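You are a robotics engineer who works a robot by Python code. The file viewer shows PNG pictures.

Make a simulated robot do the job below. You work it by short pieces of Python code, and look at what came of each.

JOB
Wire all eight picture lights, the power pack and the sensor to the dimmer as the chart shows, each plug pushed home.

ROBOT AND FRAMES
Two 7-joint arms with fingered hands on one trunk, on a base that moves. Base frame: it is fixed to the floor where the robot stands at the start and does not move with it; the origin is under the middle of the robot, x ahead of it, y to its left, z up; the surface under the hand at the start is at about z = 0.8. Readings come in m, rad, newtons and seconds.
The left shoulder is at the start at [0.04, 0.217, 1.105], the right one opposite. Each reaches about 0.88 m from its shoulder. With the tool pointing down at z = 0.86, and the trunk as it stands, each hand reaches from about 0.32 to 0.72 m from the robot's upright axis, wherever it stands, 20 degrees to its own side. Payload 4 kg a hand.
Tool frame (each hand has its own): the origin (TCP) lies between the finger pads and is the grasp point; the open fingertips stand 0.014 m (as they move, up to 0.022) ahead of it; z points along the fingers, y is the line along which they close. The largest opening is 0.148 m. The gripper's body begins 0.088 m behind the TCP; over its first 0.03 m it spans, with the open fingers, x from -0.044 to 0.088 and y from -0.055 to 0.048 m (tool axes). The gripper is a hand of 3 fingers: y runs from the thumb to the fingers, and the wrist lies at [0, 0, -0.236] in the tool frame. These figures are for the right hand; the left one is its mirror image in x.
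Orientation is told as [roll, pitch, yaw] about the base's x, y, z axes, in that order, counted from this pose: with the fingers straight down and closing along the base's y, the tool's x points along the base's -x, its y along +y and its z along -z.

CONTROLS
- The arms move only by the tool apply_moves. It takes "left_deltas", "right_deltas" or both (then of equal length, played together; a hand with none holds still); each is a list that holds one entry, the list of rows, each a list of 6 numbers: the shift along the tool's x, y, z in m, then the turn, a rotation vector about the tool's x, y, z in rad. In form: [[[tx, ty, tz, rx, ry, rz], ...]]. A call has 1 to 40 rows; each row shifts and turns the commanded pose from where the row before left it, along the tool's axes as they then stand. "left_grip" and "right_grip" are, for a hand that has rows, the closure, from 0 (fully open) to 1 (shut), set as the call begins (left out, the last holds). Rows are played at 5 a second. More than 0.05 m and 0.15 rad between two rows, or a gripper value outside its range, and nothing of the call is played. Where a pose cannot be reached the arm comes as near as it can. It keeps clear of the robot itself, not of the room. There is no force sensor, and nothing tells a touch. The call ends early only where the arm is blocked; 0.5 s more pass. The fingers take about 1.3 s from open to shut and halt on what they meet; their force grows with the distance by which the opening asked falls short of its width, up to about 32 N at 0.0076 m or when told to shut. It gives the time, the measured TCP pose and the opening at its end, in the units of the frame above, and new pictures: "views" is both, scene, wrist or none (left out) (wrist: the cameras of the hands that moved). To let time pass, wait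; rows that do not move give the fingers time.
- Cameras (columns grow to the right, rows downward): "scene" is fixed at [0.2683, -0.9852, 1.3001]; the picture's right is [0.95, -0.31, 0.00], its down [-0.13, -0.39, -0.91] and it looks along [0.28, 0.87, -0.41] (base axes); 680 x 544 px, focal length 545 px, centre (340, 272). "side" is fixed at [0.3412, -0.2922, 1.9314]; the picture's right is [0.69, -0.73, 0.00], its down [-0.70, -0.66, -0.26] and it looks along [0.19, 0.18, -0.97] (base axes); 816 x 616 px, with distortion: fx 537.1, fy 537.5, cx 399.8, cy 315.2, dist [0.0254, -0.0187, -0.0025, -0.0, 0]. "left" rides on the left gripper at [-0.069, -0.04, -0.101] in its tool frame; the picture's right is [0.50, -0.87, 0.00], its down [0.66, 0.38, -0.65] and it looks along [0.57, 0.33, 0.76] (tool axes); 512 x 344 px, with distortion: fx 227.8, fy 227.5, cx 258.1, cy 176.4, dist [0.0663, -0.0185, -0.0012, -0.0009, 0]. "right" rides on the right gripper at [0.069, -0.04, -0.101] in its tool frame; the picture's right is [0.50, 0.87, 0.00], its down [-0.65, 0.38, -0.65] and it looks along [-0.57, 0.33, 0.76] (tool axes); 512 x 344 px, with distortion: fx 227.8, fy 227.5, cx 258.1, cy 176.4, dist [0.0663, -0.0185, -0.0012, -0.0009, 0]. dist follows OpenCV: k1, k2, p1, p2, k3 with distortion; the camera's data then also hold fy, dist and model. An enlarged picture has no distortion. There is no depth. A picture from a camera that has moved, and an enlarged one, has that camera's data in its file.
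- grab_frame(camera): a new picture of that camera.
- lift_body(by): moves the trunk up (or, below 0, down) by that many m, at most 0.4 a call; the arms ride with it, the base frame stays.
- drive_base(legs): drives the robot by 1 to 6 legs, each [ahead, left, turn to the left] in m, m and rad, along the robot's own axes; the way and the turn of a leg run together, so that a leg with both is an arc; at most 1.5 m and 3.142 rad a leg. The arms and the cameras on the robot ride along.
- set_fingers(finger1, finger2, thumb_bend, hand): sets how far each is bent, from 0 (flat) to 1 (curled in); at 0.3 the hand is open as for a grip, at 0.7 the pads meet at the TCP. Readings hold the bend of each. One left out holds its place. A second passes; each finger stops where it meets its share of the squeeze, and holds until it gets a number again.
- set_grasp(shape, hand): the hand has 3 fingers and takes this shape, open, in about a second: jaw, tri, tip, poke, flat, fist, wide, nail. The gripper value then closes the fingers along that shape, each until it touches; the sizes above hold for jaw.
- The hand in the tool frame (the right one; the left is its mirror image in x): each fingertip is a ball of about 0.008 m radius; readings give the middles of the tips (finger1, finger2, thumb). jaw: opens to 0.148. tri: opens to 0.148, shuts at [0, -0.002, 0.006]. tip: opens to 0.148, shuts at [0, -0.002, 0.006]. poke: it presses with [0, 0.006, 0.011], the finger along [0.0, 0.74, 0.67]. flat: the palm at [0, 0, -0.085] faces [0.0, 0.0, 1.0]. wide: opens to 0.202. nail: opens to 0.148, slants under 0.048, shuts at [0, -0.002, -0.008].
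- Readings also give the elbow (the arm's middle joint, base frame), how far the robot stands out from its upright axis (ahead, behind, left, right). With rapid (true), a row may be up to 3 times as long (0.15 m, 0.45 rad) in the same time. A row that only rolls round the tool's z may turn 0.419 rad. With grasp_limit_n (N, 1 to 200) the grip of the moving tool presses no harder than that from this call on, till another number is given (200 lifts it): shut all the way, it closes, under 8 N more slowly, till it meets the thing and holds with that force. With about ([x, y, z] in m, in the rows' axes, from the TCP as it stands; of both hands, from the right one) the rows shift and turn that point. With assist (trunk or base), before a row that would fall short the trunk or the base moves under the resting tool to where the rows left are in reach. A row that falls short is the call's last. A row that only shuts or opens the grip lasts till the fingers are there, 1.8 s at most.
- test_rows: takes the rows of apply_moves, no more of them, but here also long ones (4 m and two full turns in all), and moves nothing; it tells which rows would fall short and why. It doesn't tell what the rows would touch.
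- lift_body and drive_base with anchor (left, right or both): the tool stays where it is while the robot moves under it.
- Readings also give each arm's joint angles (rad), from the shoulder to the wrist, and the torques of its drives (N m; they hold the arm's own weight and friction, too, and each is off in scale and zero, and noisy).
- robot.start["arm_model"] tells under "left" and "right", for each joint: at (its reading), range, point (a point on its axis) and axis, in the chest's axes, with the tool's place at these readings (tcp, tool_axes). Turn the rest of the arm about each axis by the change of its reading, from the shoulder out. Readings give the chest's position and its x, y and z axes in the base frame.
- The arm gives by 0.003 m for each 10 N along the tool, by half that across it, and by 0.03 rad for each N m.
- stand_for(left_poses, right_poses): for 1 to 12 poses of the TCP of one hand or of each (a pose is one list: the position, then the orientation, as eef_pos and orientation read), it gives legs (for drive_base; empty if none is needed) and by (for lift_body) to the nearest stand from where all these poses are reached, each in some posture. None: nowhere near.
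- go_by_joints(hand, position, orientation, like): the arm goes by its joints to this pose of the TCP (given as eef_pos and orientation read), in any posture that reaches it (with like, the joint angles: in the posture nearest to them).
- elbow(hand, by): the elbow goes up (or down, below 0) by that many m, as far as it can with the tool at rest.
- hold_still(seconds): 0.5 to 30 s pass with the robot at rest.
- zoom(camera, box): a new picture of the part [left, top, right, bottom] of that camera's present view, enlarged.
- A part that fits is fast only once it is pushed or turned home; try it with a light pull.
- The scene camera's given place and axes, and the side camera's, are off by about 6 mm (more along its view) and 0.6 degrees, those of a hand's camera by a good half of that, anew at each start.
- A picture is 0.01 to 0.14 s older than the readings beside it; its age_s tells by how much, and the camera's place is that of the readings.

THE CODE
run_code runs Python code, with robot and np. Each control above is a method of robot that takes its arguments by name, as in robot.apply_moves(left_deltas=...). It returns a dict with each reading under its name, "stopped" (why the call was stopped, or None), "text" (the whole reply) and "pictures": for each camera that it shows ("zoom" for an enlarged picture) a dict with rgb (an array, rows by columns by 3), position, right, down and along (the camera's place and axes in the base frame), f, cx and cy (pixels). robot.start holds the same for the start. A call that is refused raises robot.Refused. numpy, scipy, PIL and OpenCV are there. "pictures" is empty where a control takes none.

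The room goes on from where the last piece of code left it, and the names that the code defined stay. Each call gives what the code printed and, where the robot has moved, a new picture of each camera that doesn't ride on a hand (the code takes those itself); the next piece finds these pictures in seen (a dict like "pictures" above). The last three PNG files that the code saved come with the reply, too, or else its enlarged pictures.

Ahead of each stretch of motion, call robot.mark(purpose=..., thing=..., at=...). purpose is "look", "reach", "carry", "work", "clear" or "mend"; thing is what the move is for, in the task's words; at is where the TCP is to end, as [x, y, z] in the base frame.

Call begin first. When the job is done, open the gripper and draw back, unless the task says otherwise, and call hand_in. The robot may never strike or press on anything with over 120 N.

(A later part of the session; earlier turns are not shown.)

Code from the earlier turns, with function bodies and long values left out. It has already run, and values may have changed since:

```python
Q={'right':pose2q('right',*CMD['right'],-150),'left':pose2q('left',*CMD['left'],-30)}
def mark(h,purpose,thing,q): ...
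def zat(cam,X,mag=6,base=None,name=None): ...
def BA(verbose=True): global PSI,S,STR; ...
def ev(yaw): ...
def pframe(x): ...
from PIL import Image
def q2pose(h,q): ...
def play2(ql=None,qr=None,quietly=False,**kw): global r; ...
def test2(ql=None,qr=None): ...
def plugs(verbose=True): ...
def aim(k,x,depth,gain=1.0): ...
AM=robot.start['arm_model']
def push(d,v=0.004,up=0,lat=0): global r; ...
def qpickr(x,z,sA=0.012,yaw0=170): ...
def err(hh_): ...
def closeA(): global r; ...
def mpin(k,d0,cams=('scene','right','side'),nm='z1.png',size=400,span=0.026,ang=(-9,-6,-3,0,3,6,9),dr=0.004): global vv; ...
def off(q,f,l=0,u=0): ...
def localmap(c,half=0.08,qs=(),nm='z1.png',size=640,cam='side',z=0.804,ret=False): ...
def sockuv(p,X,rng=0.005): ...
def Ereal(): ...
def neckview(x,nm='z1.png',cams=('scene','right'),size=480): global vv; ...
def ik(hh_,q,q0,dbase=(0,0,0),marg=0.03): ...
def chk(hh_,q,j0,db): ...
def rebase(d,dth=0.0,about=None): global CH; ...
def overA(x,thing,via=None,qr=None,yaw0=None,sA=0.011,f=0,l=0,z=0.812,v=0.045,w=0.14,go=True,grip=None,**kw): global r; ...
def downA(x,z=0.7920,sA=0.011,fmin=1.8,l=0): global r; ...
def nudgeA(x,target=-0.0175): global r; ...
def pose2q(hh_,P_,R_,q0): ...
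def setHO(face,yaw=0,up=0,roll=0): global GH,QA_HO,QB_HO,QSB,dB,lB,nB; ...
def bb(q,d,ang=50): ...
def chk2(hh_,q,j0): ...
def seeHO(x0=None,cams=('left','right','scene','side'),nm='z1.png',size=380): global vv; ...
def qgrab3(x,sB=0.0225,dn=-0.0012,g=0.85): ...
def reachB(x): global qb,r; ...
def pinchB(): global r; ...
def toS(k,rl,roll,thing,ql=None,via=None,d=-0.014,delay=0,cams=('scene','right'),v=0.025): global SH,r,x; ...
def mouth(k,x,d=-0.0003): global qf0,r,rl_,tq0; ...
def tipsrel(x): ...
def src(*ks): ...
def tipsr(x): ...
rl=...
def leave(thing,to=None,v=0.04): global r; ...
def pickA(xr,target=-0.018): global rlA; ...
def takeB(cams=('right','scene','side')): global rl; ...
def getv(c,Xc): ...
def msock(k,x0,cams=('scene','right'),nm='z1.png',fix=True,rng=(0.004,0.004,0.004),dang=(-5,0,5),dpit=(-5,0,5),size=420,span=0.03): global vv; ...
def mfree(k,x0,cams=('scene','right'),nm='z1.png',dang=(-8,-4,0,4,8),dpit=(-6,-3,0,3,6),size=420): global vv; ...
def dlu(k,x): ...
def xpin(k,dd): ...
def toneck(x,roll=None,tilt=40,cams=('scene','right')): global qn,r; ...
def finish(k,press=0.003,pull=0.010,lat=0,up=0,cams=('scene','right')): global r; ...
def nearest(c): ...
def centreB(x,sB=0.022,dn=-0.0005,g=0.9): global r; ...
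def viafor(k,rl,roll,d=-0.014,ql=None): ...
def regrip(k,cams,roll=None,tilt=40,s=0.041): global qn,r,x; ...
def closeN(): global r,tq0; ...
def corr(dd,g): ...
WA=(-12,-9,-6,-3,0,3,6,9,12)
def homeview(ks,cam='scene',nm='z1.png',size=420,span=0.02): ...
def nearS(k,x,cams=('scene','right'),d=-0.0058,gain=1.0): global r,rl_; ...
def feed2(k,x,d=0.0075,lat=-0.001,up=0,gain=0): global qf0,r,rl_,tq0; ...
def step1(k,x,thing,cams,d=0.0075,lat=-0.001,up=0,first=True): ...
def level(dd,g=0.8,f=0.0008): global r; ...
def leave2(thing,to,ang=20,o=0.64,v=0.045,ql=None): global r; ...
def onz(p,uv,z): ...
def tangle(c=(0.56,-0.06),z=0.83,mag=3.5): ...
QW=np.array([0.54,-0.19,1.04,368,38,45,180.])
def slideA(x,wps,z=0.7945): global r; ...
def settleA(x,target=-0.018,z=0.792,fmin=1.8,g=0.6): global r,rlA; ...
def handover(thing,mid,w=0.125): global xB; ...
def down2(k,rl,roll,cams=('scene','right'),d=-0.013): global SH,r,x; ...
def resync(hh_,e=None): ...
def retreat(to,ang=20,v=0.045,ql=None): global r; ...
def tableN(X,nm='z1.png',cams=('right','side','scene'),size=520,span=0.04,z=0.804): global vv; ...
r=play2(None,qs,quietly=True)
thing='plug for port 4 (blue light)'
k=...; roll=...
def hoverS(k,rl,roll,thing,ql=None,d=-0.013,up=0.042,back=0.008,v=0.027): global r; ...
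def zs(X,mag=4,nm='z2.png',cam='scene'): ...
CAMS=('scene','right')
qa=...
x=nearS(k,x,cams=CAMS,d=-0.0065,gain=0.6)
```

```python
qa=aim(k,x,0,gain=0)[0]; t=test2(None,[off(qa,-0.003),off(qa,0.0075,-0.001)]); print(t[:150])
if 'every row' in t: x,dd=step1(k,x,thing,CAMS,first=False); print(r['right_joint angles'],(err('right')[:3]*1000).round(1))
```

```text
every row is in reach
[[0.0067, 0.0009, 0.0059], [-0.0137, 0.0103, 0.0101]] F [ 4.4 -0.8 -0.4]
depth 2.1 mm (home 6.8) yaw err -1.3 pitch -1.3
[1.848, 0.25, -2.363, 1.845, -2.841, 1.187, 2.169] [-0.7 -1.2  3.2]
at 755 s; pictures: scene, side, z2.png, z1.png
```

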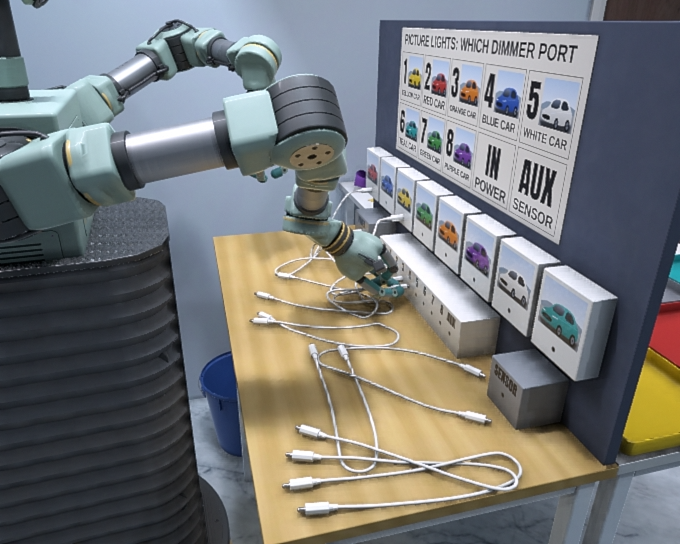

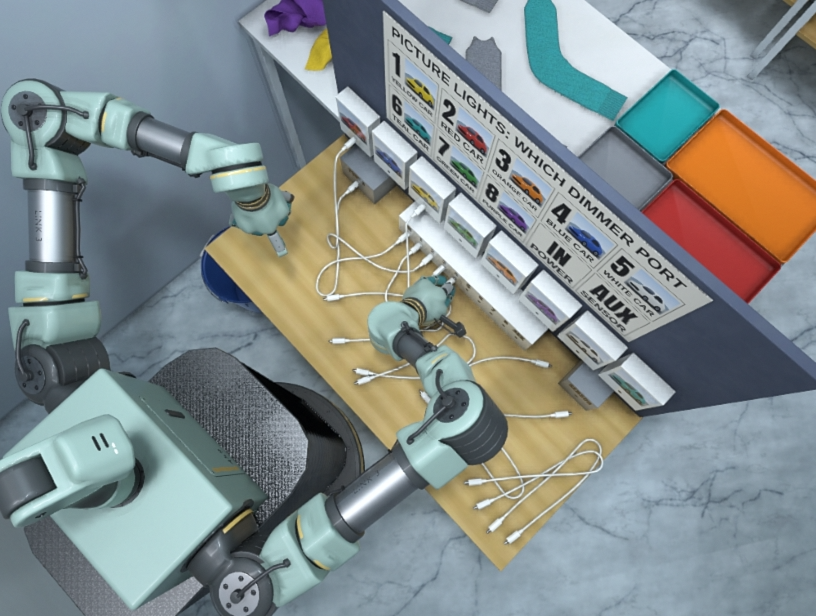

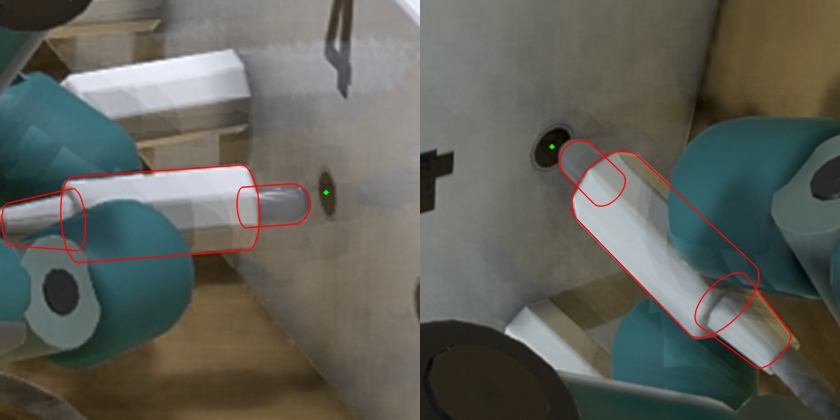

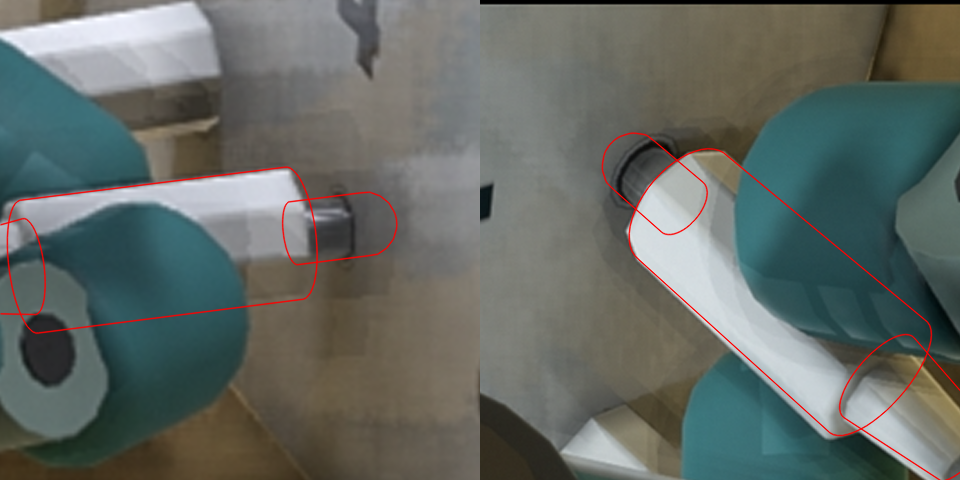

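```python
level(dd); dd=regrip(k,CAMS,roll=16,tilt=38); print(dd)
```

```text
depth 2.3 mm (home 6.8) yaw err -5.7 pitch -3.2
clear [('f10', 'table', 13), ('thumbk', 'dimmer', 16)]
depth 1.8 mm (home 6.8) yaw err -2.0 pitch 0.7
tips in plug frame (s from face, left, up) [[37.0, -12.4, -12.0], [39.9, 22.0, -2.0], [80.1, -2.8, 14.7]]
err [ 1.4 -1.2  3. ]
(np.float64(0.0018065424018374092), np.float64(-1.960918619256638), np.float64(0.7140068639886831))
at 758 s; pictures: scene, side, z2.png, z1.png
```

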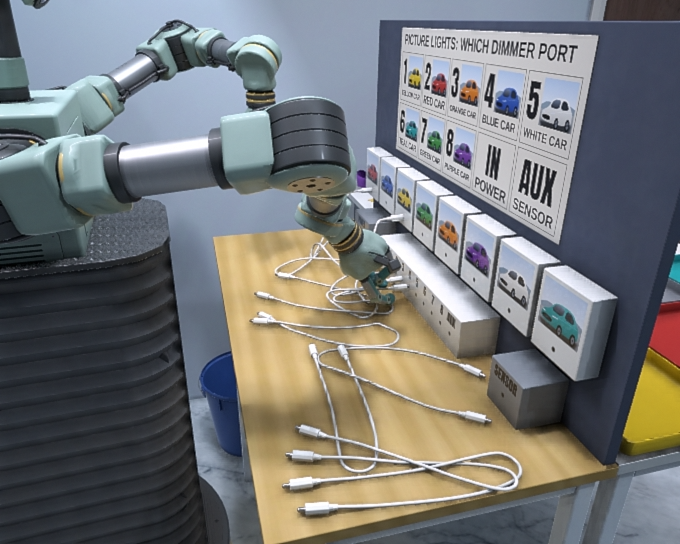

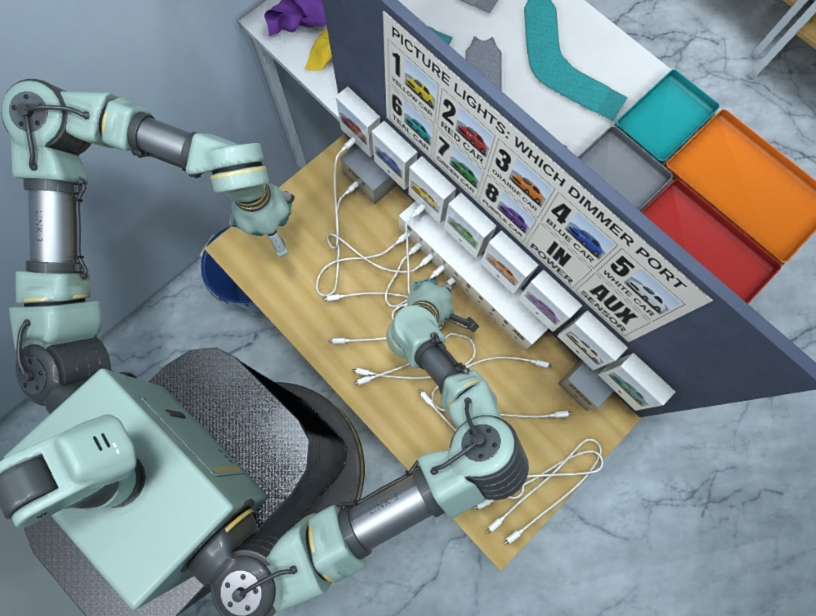

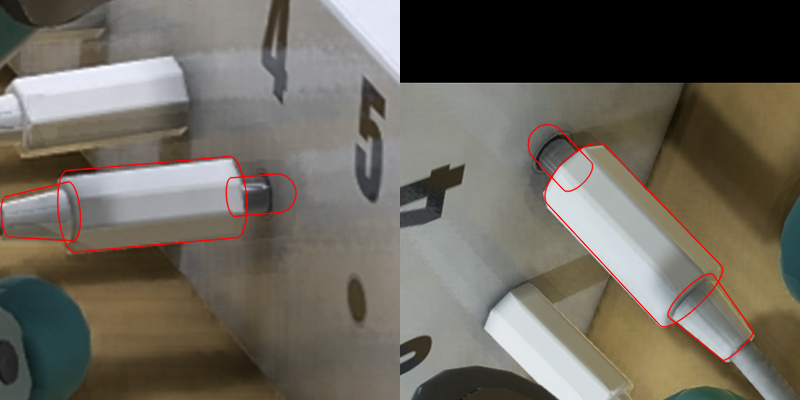

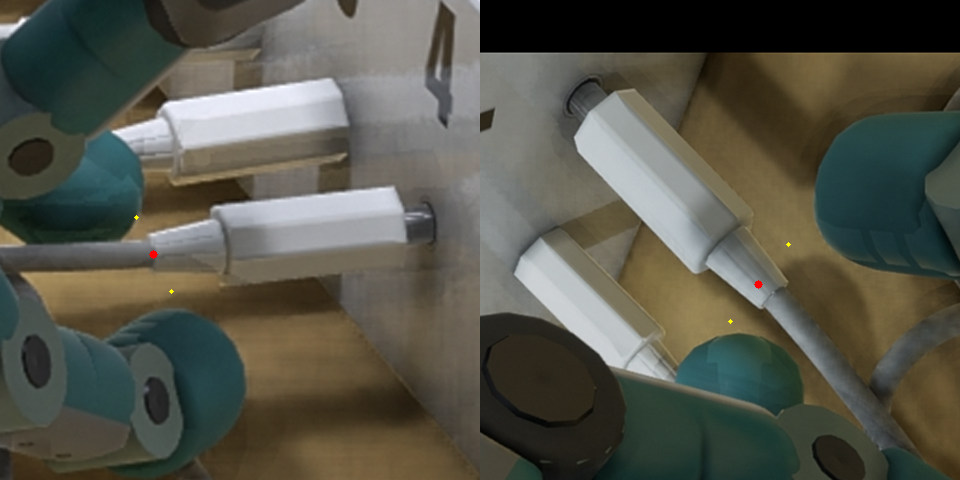

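```python
def recentre(k,dd,cams,l0=0.0005,u0=-0.0035,thr=0.0015):
    global r,x
    x=xpin(k,dd); o,G=pframe(x); P_,R_=q2pose('right',Q['right']+np.r_[Ereal(),0,0,0,0]); M=P_+R_@np.array([0,-0.0037,0])
    d=G.T@(M-o); xs=np.r_[S[k],PSI,0]; e=dlu(k,np.r_[M,0,0])/1000; print('pinch rel plug',(d*1000).round(1),'rel socket axis',(e*1000).round(1))
    return d,e
d,e=recentre(k,dd,CAMS)
q=off(Q['right'],0,-0.0033,0.003); r=play2(None,[q,q],quietly=True)
dd=mpin(k,0.002,cams=CAMS,size=400,span=0.03,dr=0.0005,ang=(-12,-9,-6,-3,0,3,6,9,12),nm='z2.png'); x=xpin(k,dd); tipsrel(x); neckview(x,cams=CAMS); recentre(k,dd,CAMS); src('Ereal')
```

```text
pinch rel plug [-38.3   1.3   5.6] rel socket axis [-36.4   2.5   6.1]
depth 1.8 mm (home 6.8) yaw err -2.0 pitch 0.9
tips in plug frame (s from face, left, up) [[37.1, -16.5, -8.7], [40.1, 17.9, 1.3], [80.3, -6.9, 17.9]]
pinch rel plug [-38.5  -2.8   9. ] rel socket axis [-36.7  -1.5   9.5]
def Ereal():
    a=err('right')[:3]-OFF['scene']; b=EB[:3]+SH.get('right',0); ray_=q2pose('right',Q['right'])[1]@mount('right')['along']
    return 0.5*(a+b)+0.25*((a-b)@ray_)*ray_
at 759 s; pictures: scene, side, z2.png, z1.png
```

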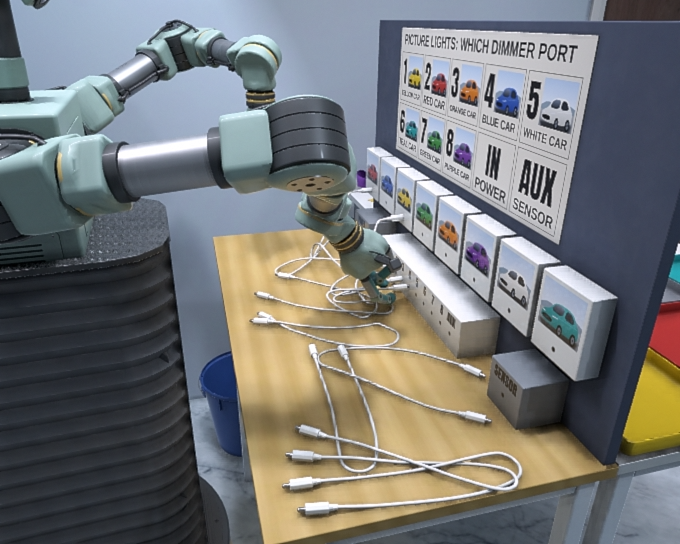

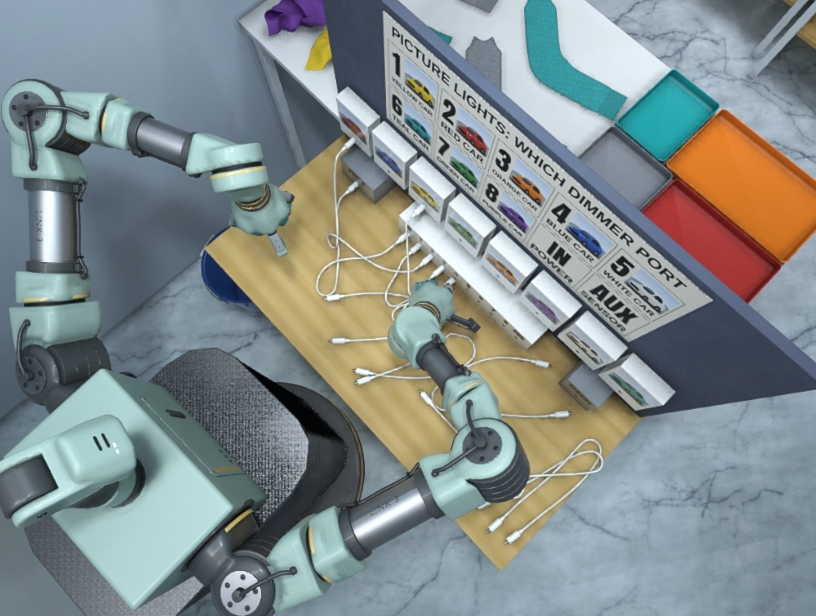

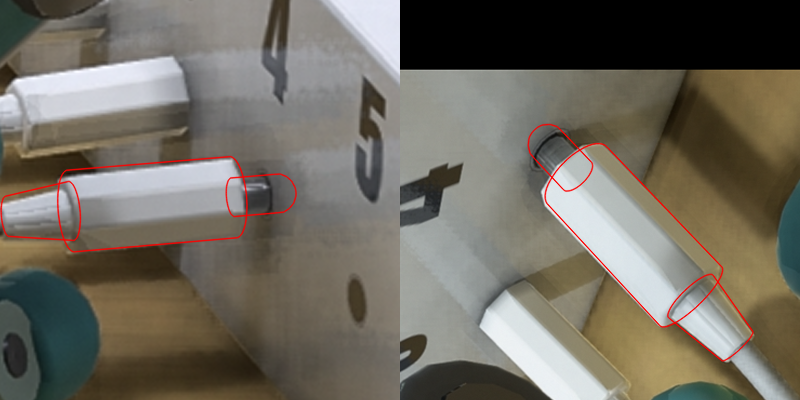

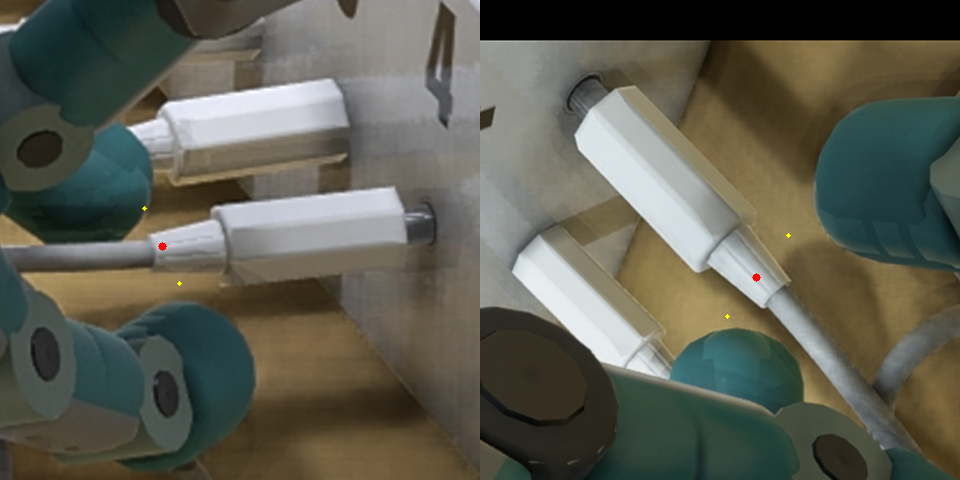

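```python
closeN(); push(0.009,v=0.004,**corr(dd,0.3)); dd=mpin(k,0.004,cams=CAMS,dr=0.003,ang=WA)
```

```text
[[0.0088, 0.0031, 0.0074], [-0.0078, 0.0034, 0.007]] [ 5.7  0.6 -1.9]
right t 761.6 rows 4 err [-3.1 -0.1  3.3] [-12.   5.   4.] q [ 1.81  0.42 -2.22  1.82 -2.59  0.92  1.79] [0.7, 0.69, 1.0]
[[0.0072, 0.0032, 0.0052], [-0.009, 0.0025, 0.006]] F [12.   0.5 -1. ]
depth 3.2 mm (home 6.8) yaw err -1.7 pitch 0.7
at 762 s; pictures: scene, side, z1.png
```

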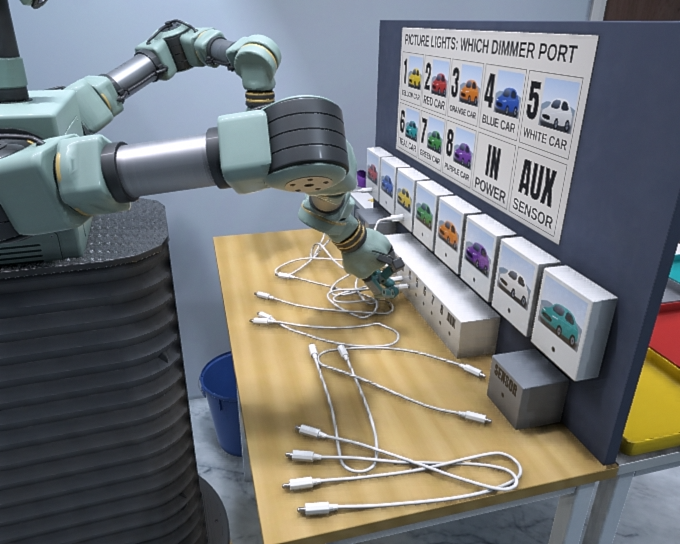

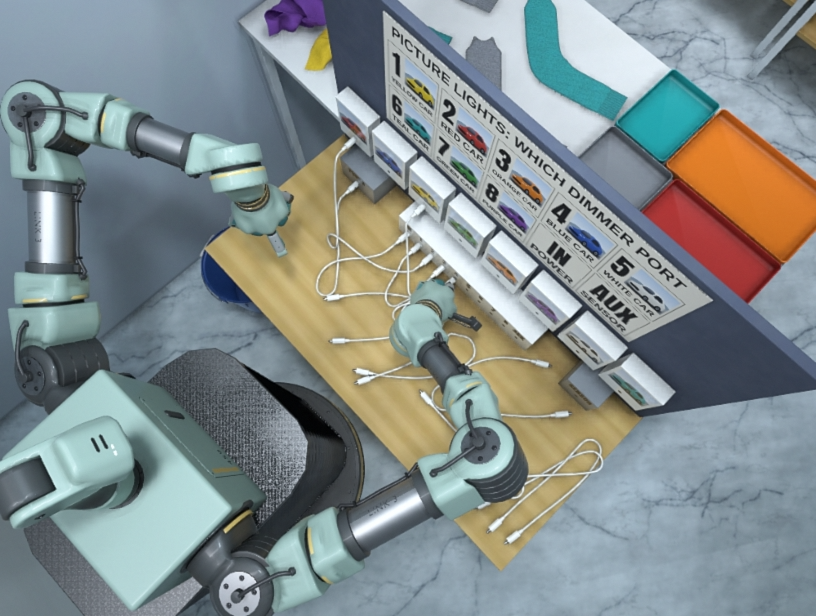

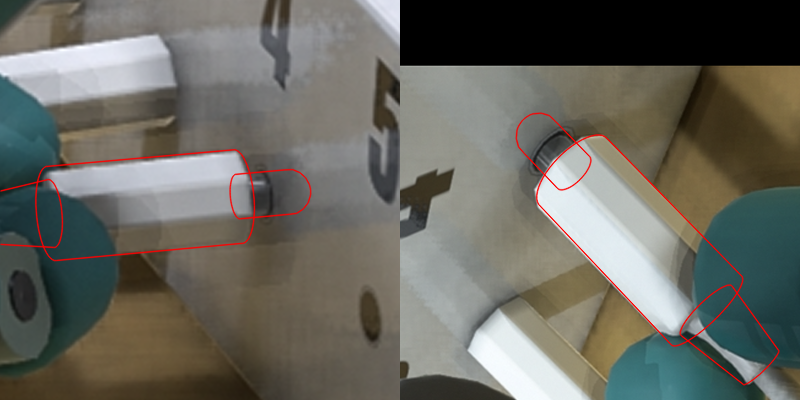

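```python
push(0.003,v=0.002,lat=-0.0004,up=0.0003); dd=mpin(k,0.005,cams=CAMS,dr=0.003,ang=WA)
```

```text
right t 762.8 rows 3 err [-2.8 -1.7  3.2] [-12.   2.   3.] q [ 1.81  0.42 -2.22  1.8  -2.58  0.9   1.78] [0.68, 0.68, 1.0]
[[0.0086, 0.0064, 0.007], [-0.008, 0.0052, 0.0069]] F [12.4 -0.3 -2.6]
depth 7.6 mm (home 6.8) yaw err -1.2 pitch -4.6
at 763 s; pictures: scene, side, z1.png
```

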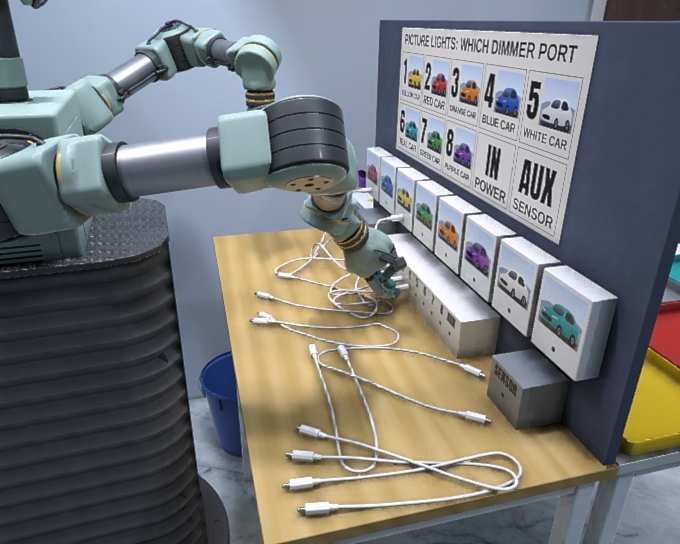

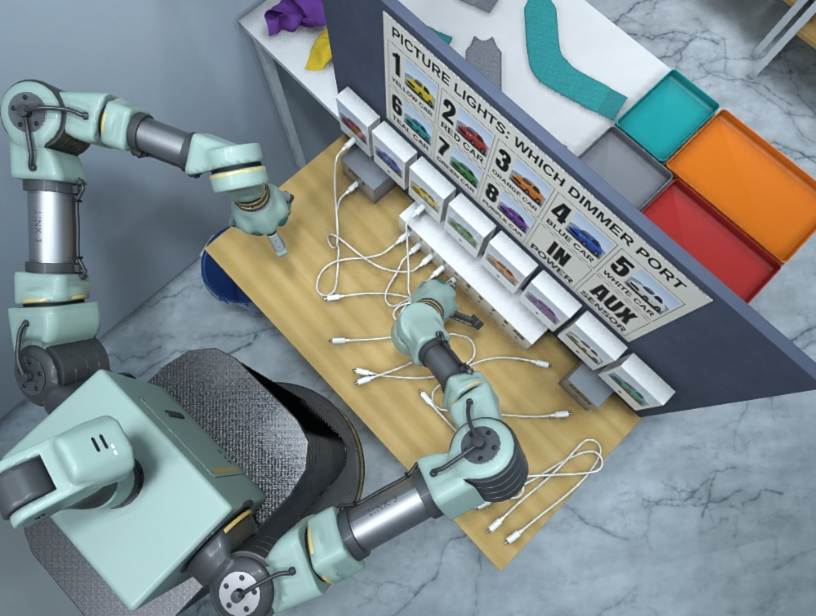

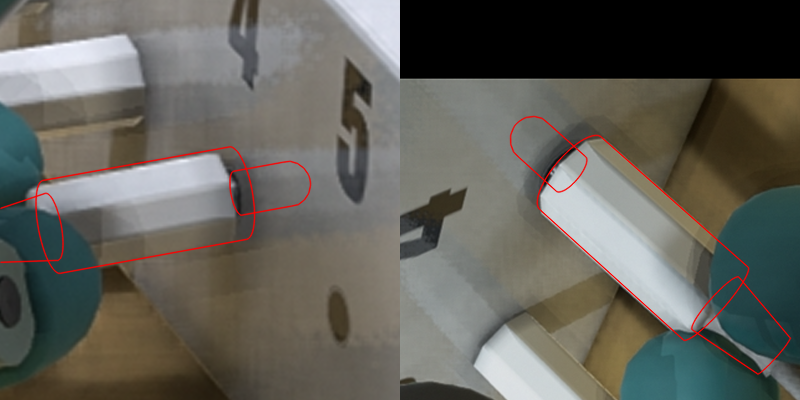

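```python
push(0.002,v=0.002,**corr(dd,0.5)); dd=mpin(k,0.0055,cams=CAMS,dr=0.002,ang=WA)
```

```text
right t 763.6 rows 3 err [-4.1 -0.2  3.7] [-14.   5.   6.] q [ 1.81  0.42 -2.22  1.8  -2.57  0.9   1.77] [0.67, 0.68, 1.0]
[[0.0093, 0.0073, 0.0065], [-0.0079, 0.0067, 0.007]] F [13.5  0.2 -1.8]
depth 6.9 mm (home 6.8) yaw err 0.3 pitch -3.9
at 764 s; pictures: scene, side, z1.png
```

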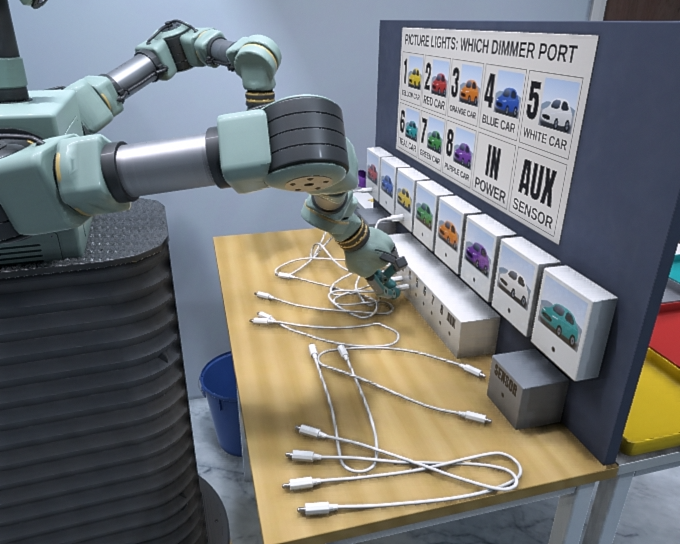

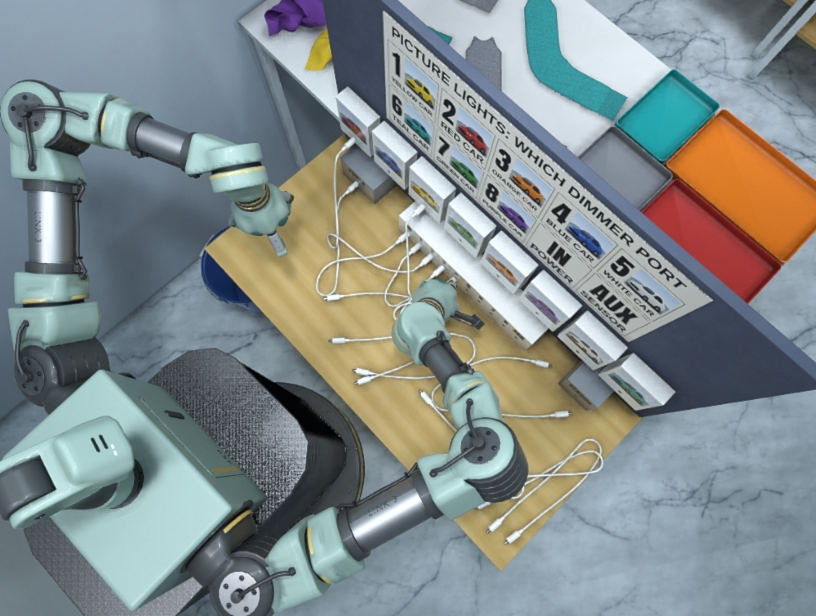

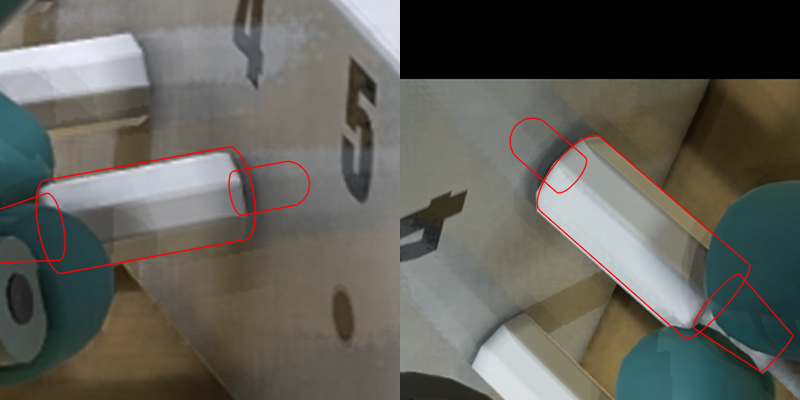

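```python
push(0.001,v=0.002,up=0.0016); dd=mpin(k,0.006,cams=CAMS,dr=0.002,ang=WA,nm='z2.png'); homeview(['3','4'])
```

```text
right t 764.2 rows 2 err [-2.9 -1.2  3.2] [-14.   6.   7.] q [ 1.81  0.42 -2.22  1.79 -2.56  0.9   1.77] [0.67, 0.68, 1.0]
[[0.0101, 0.0068, 0.0068], [-0.0075, 0.007, 0.0071]] F [13.5 -0.1 -1.1]
depth 7.1 mm (home 6.8) yaw err 1.9 pitch -2.2
at 764 s; pictures: scene, side, z2.png, z1.png
```

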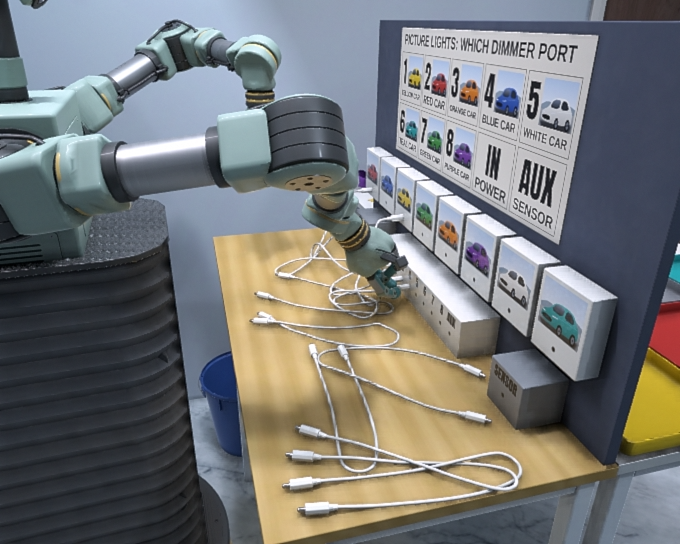

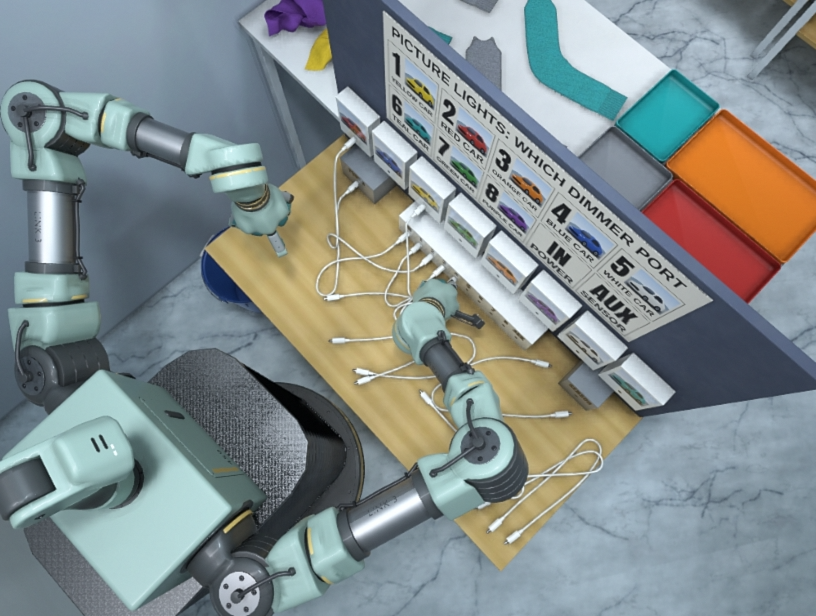

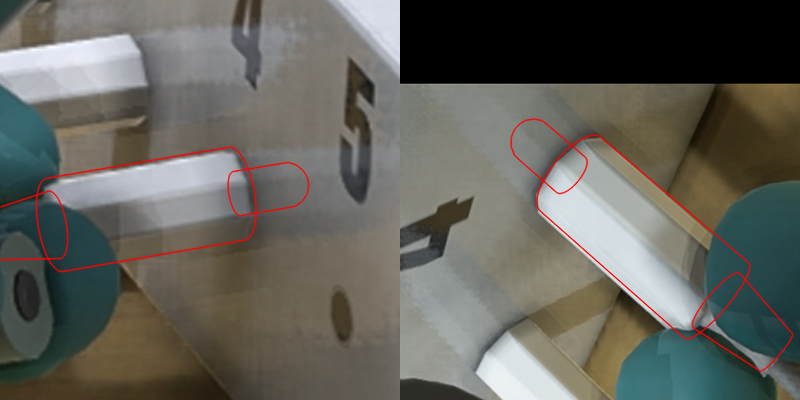

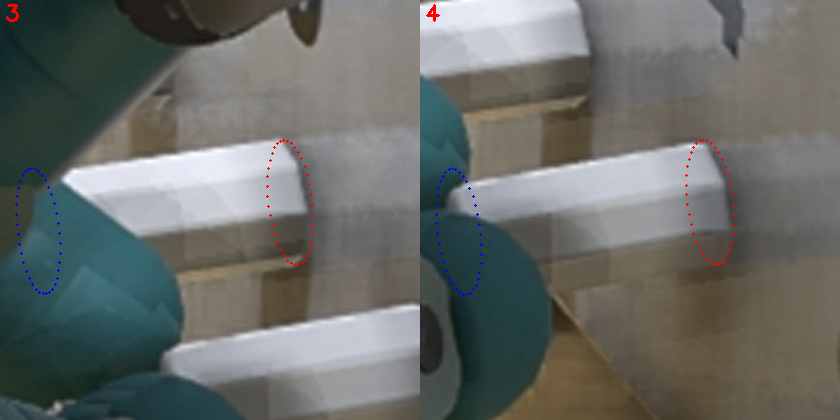

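```python
leave2(thing,QW,o=0.635); homeview(['1','2','3','4'],size=360,nm='z2.png')
PL=plugs(False); x=nearest([0.474,0.055]); print(x)
localmap([0.55,0.0],0.19,[qpickr(x,0.8,0.011,200)],size=900)
```

```text
pull [ 4.3  0.2 -1.6]
[  0.4692   0.0568   0.8067 139.8608   0.0031]
at 769 s; pictures: scene, side, z2.png, z1.png
```

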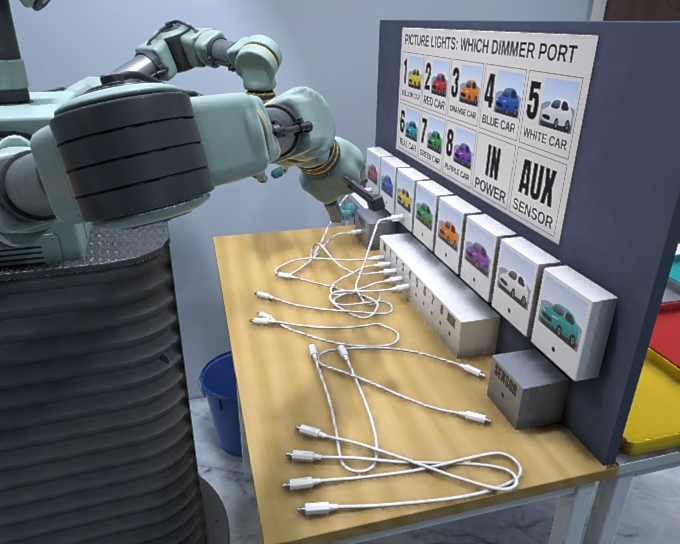

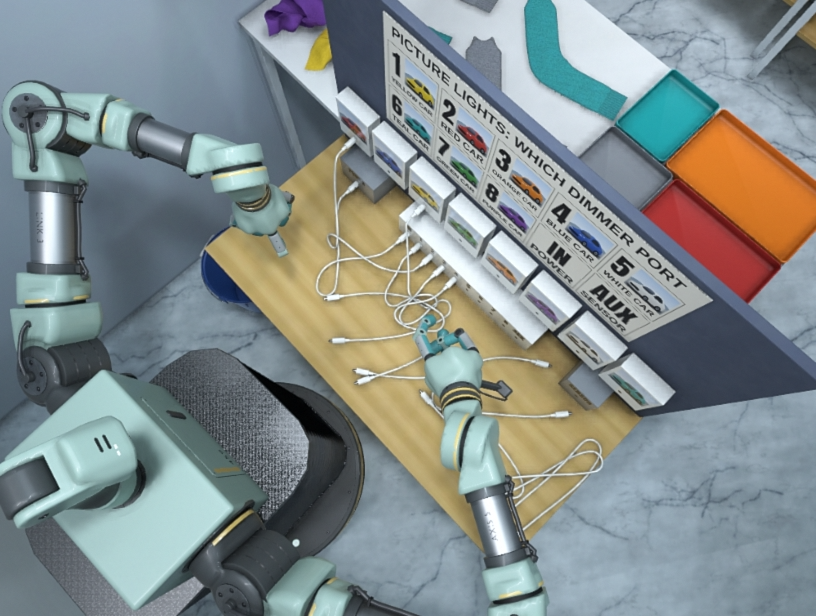

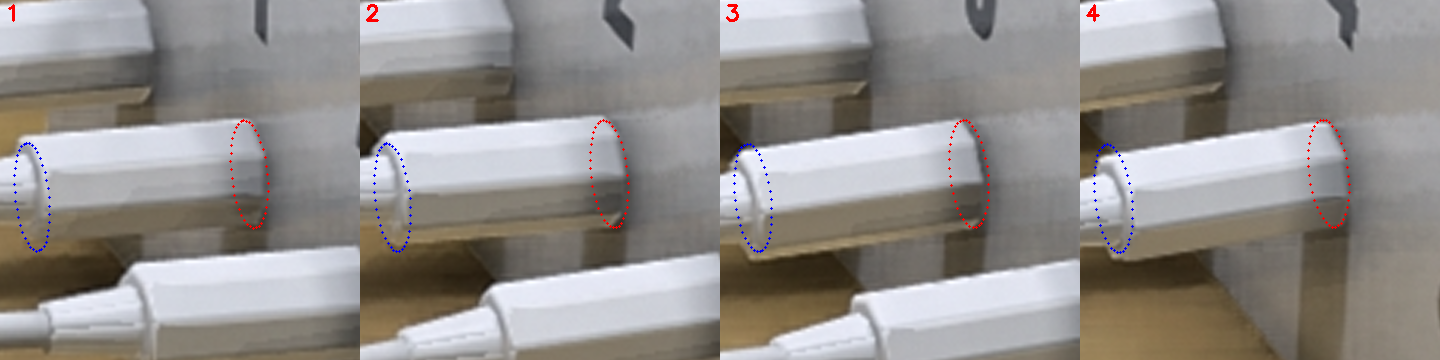

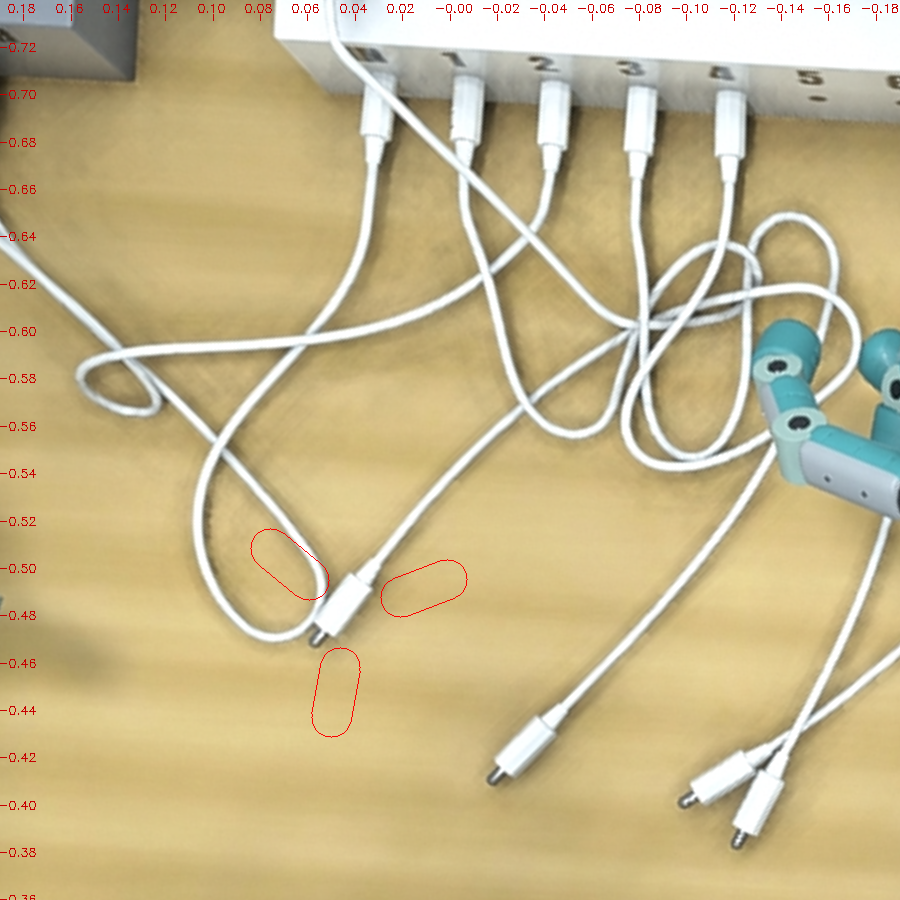

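```python
thing='plug for the blue light'
xr=overA(x,thing,yaw0=200,f=-0.032,l=0,z=0.808)
p=zat('left',xr[:3]-0.035*ev(xr[3]),1.8); Image.fromarray(p['rgb']).save('z2.png')
```

```text
7 clear 0.03 every row is in reach
seen [  0.4693   0.056    0.8067 142.7734   0.0131] shift [ 0.0001 -0.0008  0.      2.9127  0.01  ]
at 772 s; pictures: scene, side, z1.png, z2.png
```

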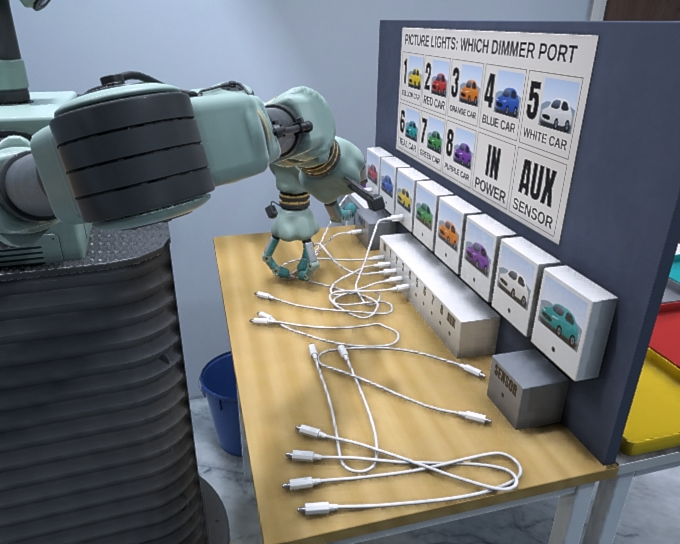

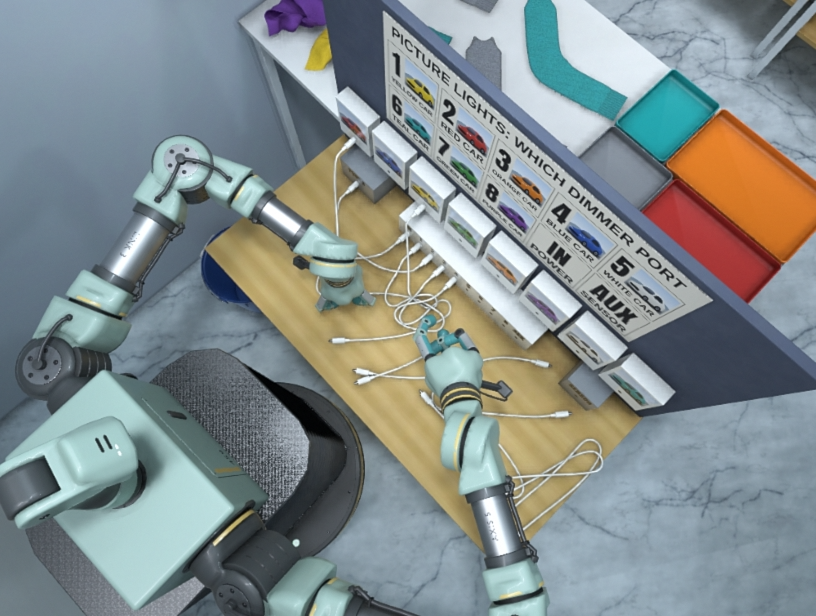

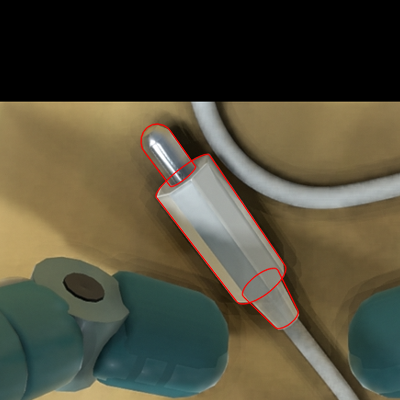

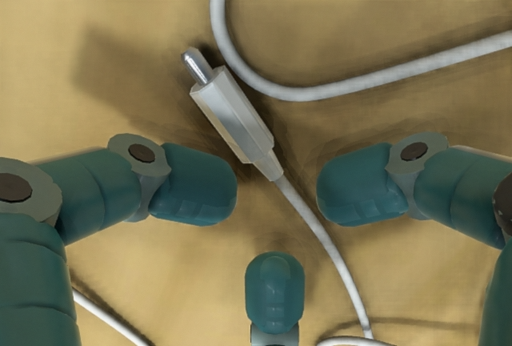

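```python
xr=slideA(xr,[(-0.031,0.001),(-0.022,0.001),(-0.012,0.001),(-0.003,0.0005),(0.004,0),(0,0)],z=0.7935)
```

```text
[-0.6 -0.6 -2.1] [0.4823, 0.043, 0.8005]
[  0.4703   0.058    0.8067 142.5339   0.0045] (array([-0.0186, -0.0047, -0.0062]), array([-1.    , -0.0063,  0.0011]))
at 773 s; pictures: scene, side, z1.png, z2.png
```

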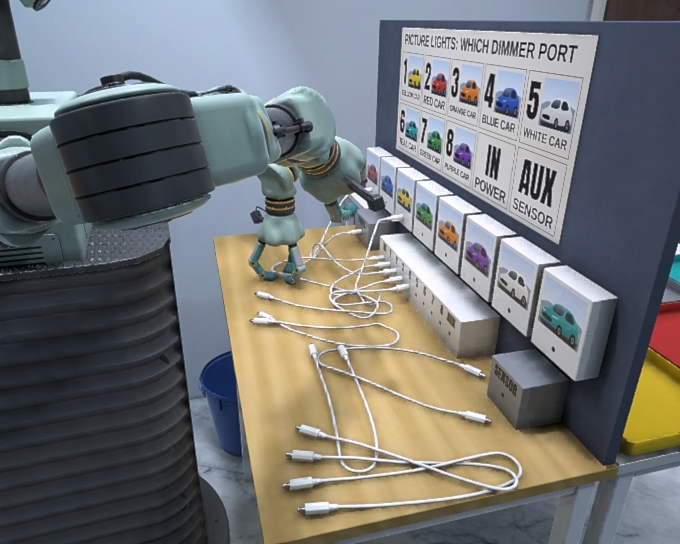

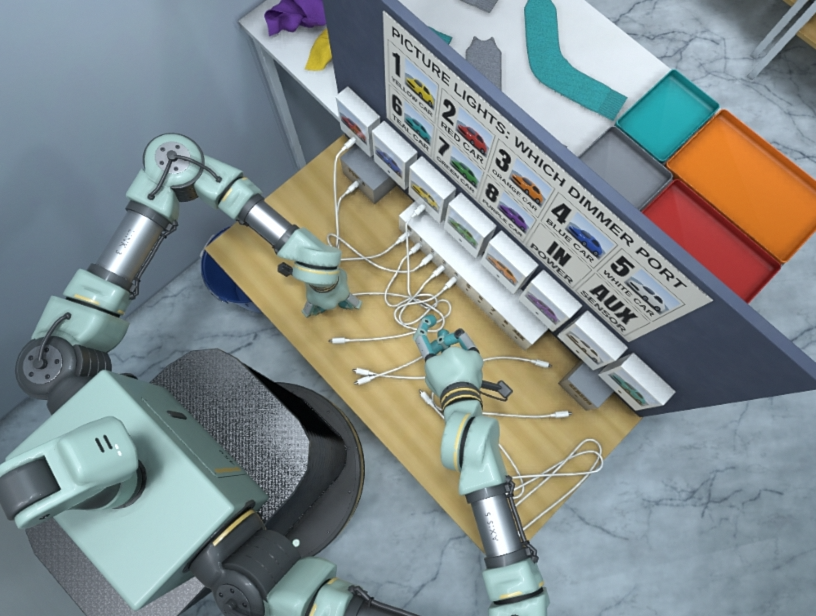

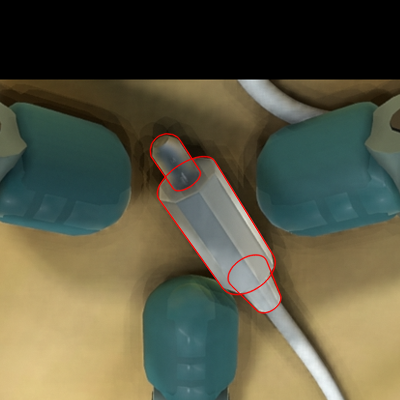

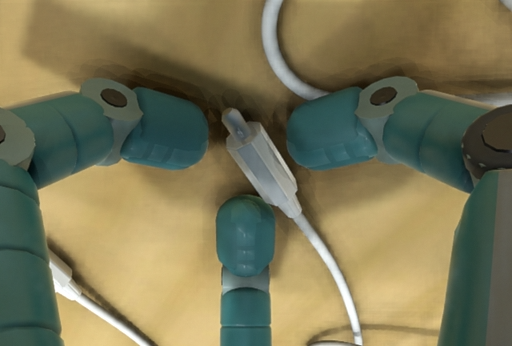

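```python
rlA=closeA()
```

```text
774.6 [[-0.0118, 0.0066, -0.0082], [0.0114, 0.0072, -0.0094], [0.0001, -0.0167, -0.0083]]
held: score 30 ball [-15.7  -3.6  -5.6] yaw 3.8 pitch -2.2 [[-0.0105, 0.0068, -0.0075], [0.0116, 0.0074, -0.0088], [-0.0003, -0.0167, -0.0089]]
at 776 s; pictures: scene, side, z1.png
```

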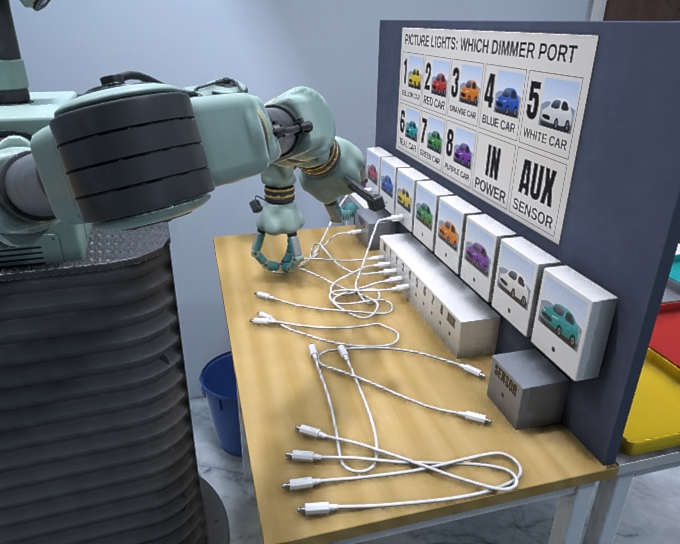

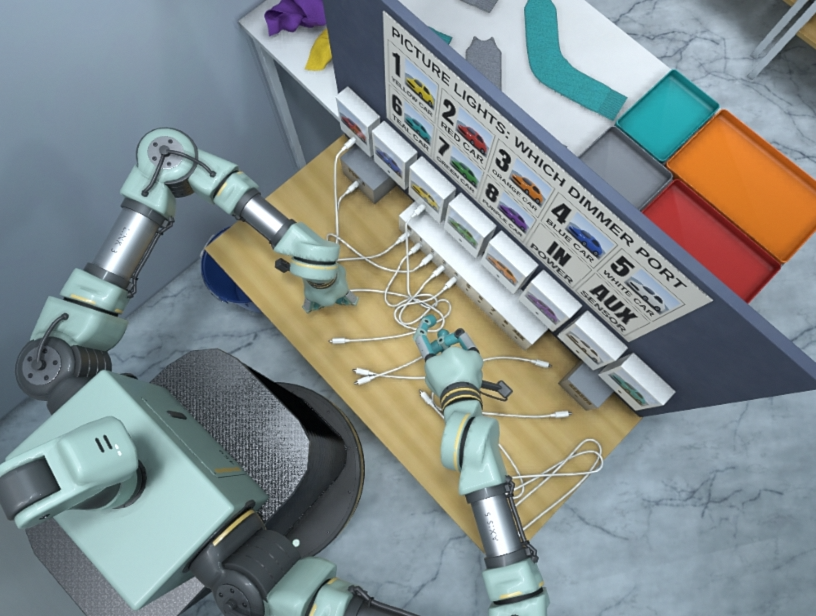

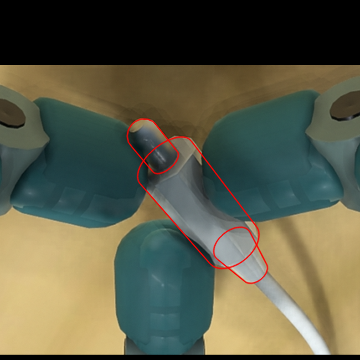

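```python
setHO((0.59,0.02,0.975),22)
print(handover(thing,mid=np.r_[0.53,0.02,0.925,182,-15,0,0])); zs([0.6,-0.06,0.86],3.5,nm='z3.png')
```

```text
20 clear 0.03 every row is in reach
781.0 [[-0.0109, 0.0061, -0.0081], [0.011, 0.0071, -0.0089], [-0.0003, -0.0167, -0.0089]]
plug [ 0.5942  0.0225  0.9727 33.1879 -1.1511] score 68 in left [-14.3  -3.1  -6.4] [-0.98  0.12 -0.15]
[(('frT', 'fT-1'), np.float64(0.9)), (('fr0', 'fT-1'), np.float64(2.4)), (('thT', 'fT-1'), np.float64(3.8)), (('frT', 'fT1'), np.float64(5.8))]
[  0.569   0.007   0.971 392.742  48.673  53.517 180.   ] every row is in reach
plug [ 0.5946  0.0229  0.9738 33.3844 -1.6638] score 83 in left [-14.7  -3.6  -7.2] [-0.98  0.12 -0.16]
pinch point: sB, n, lateral mm [19.5 -2.  -1.5]
True
at 782 s; pictures: scene, side, z2.png, z1.png, z3.png
```

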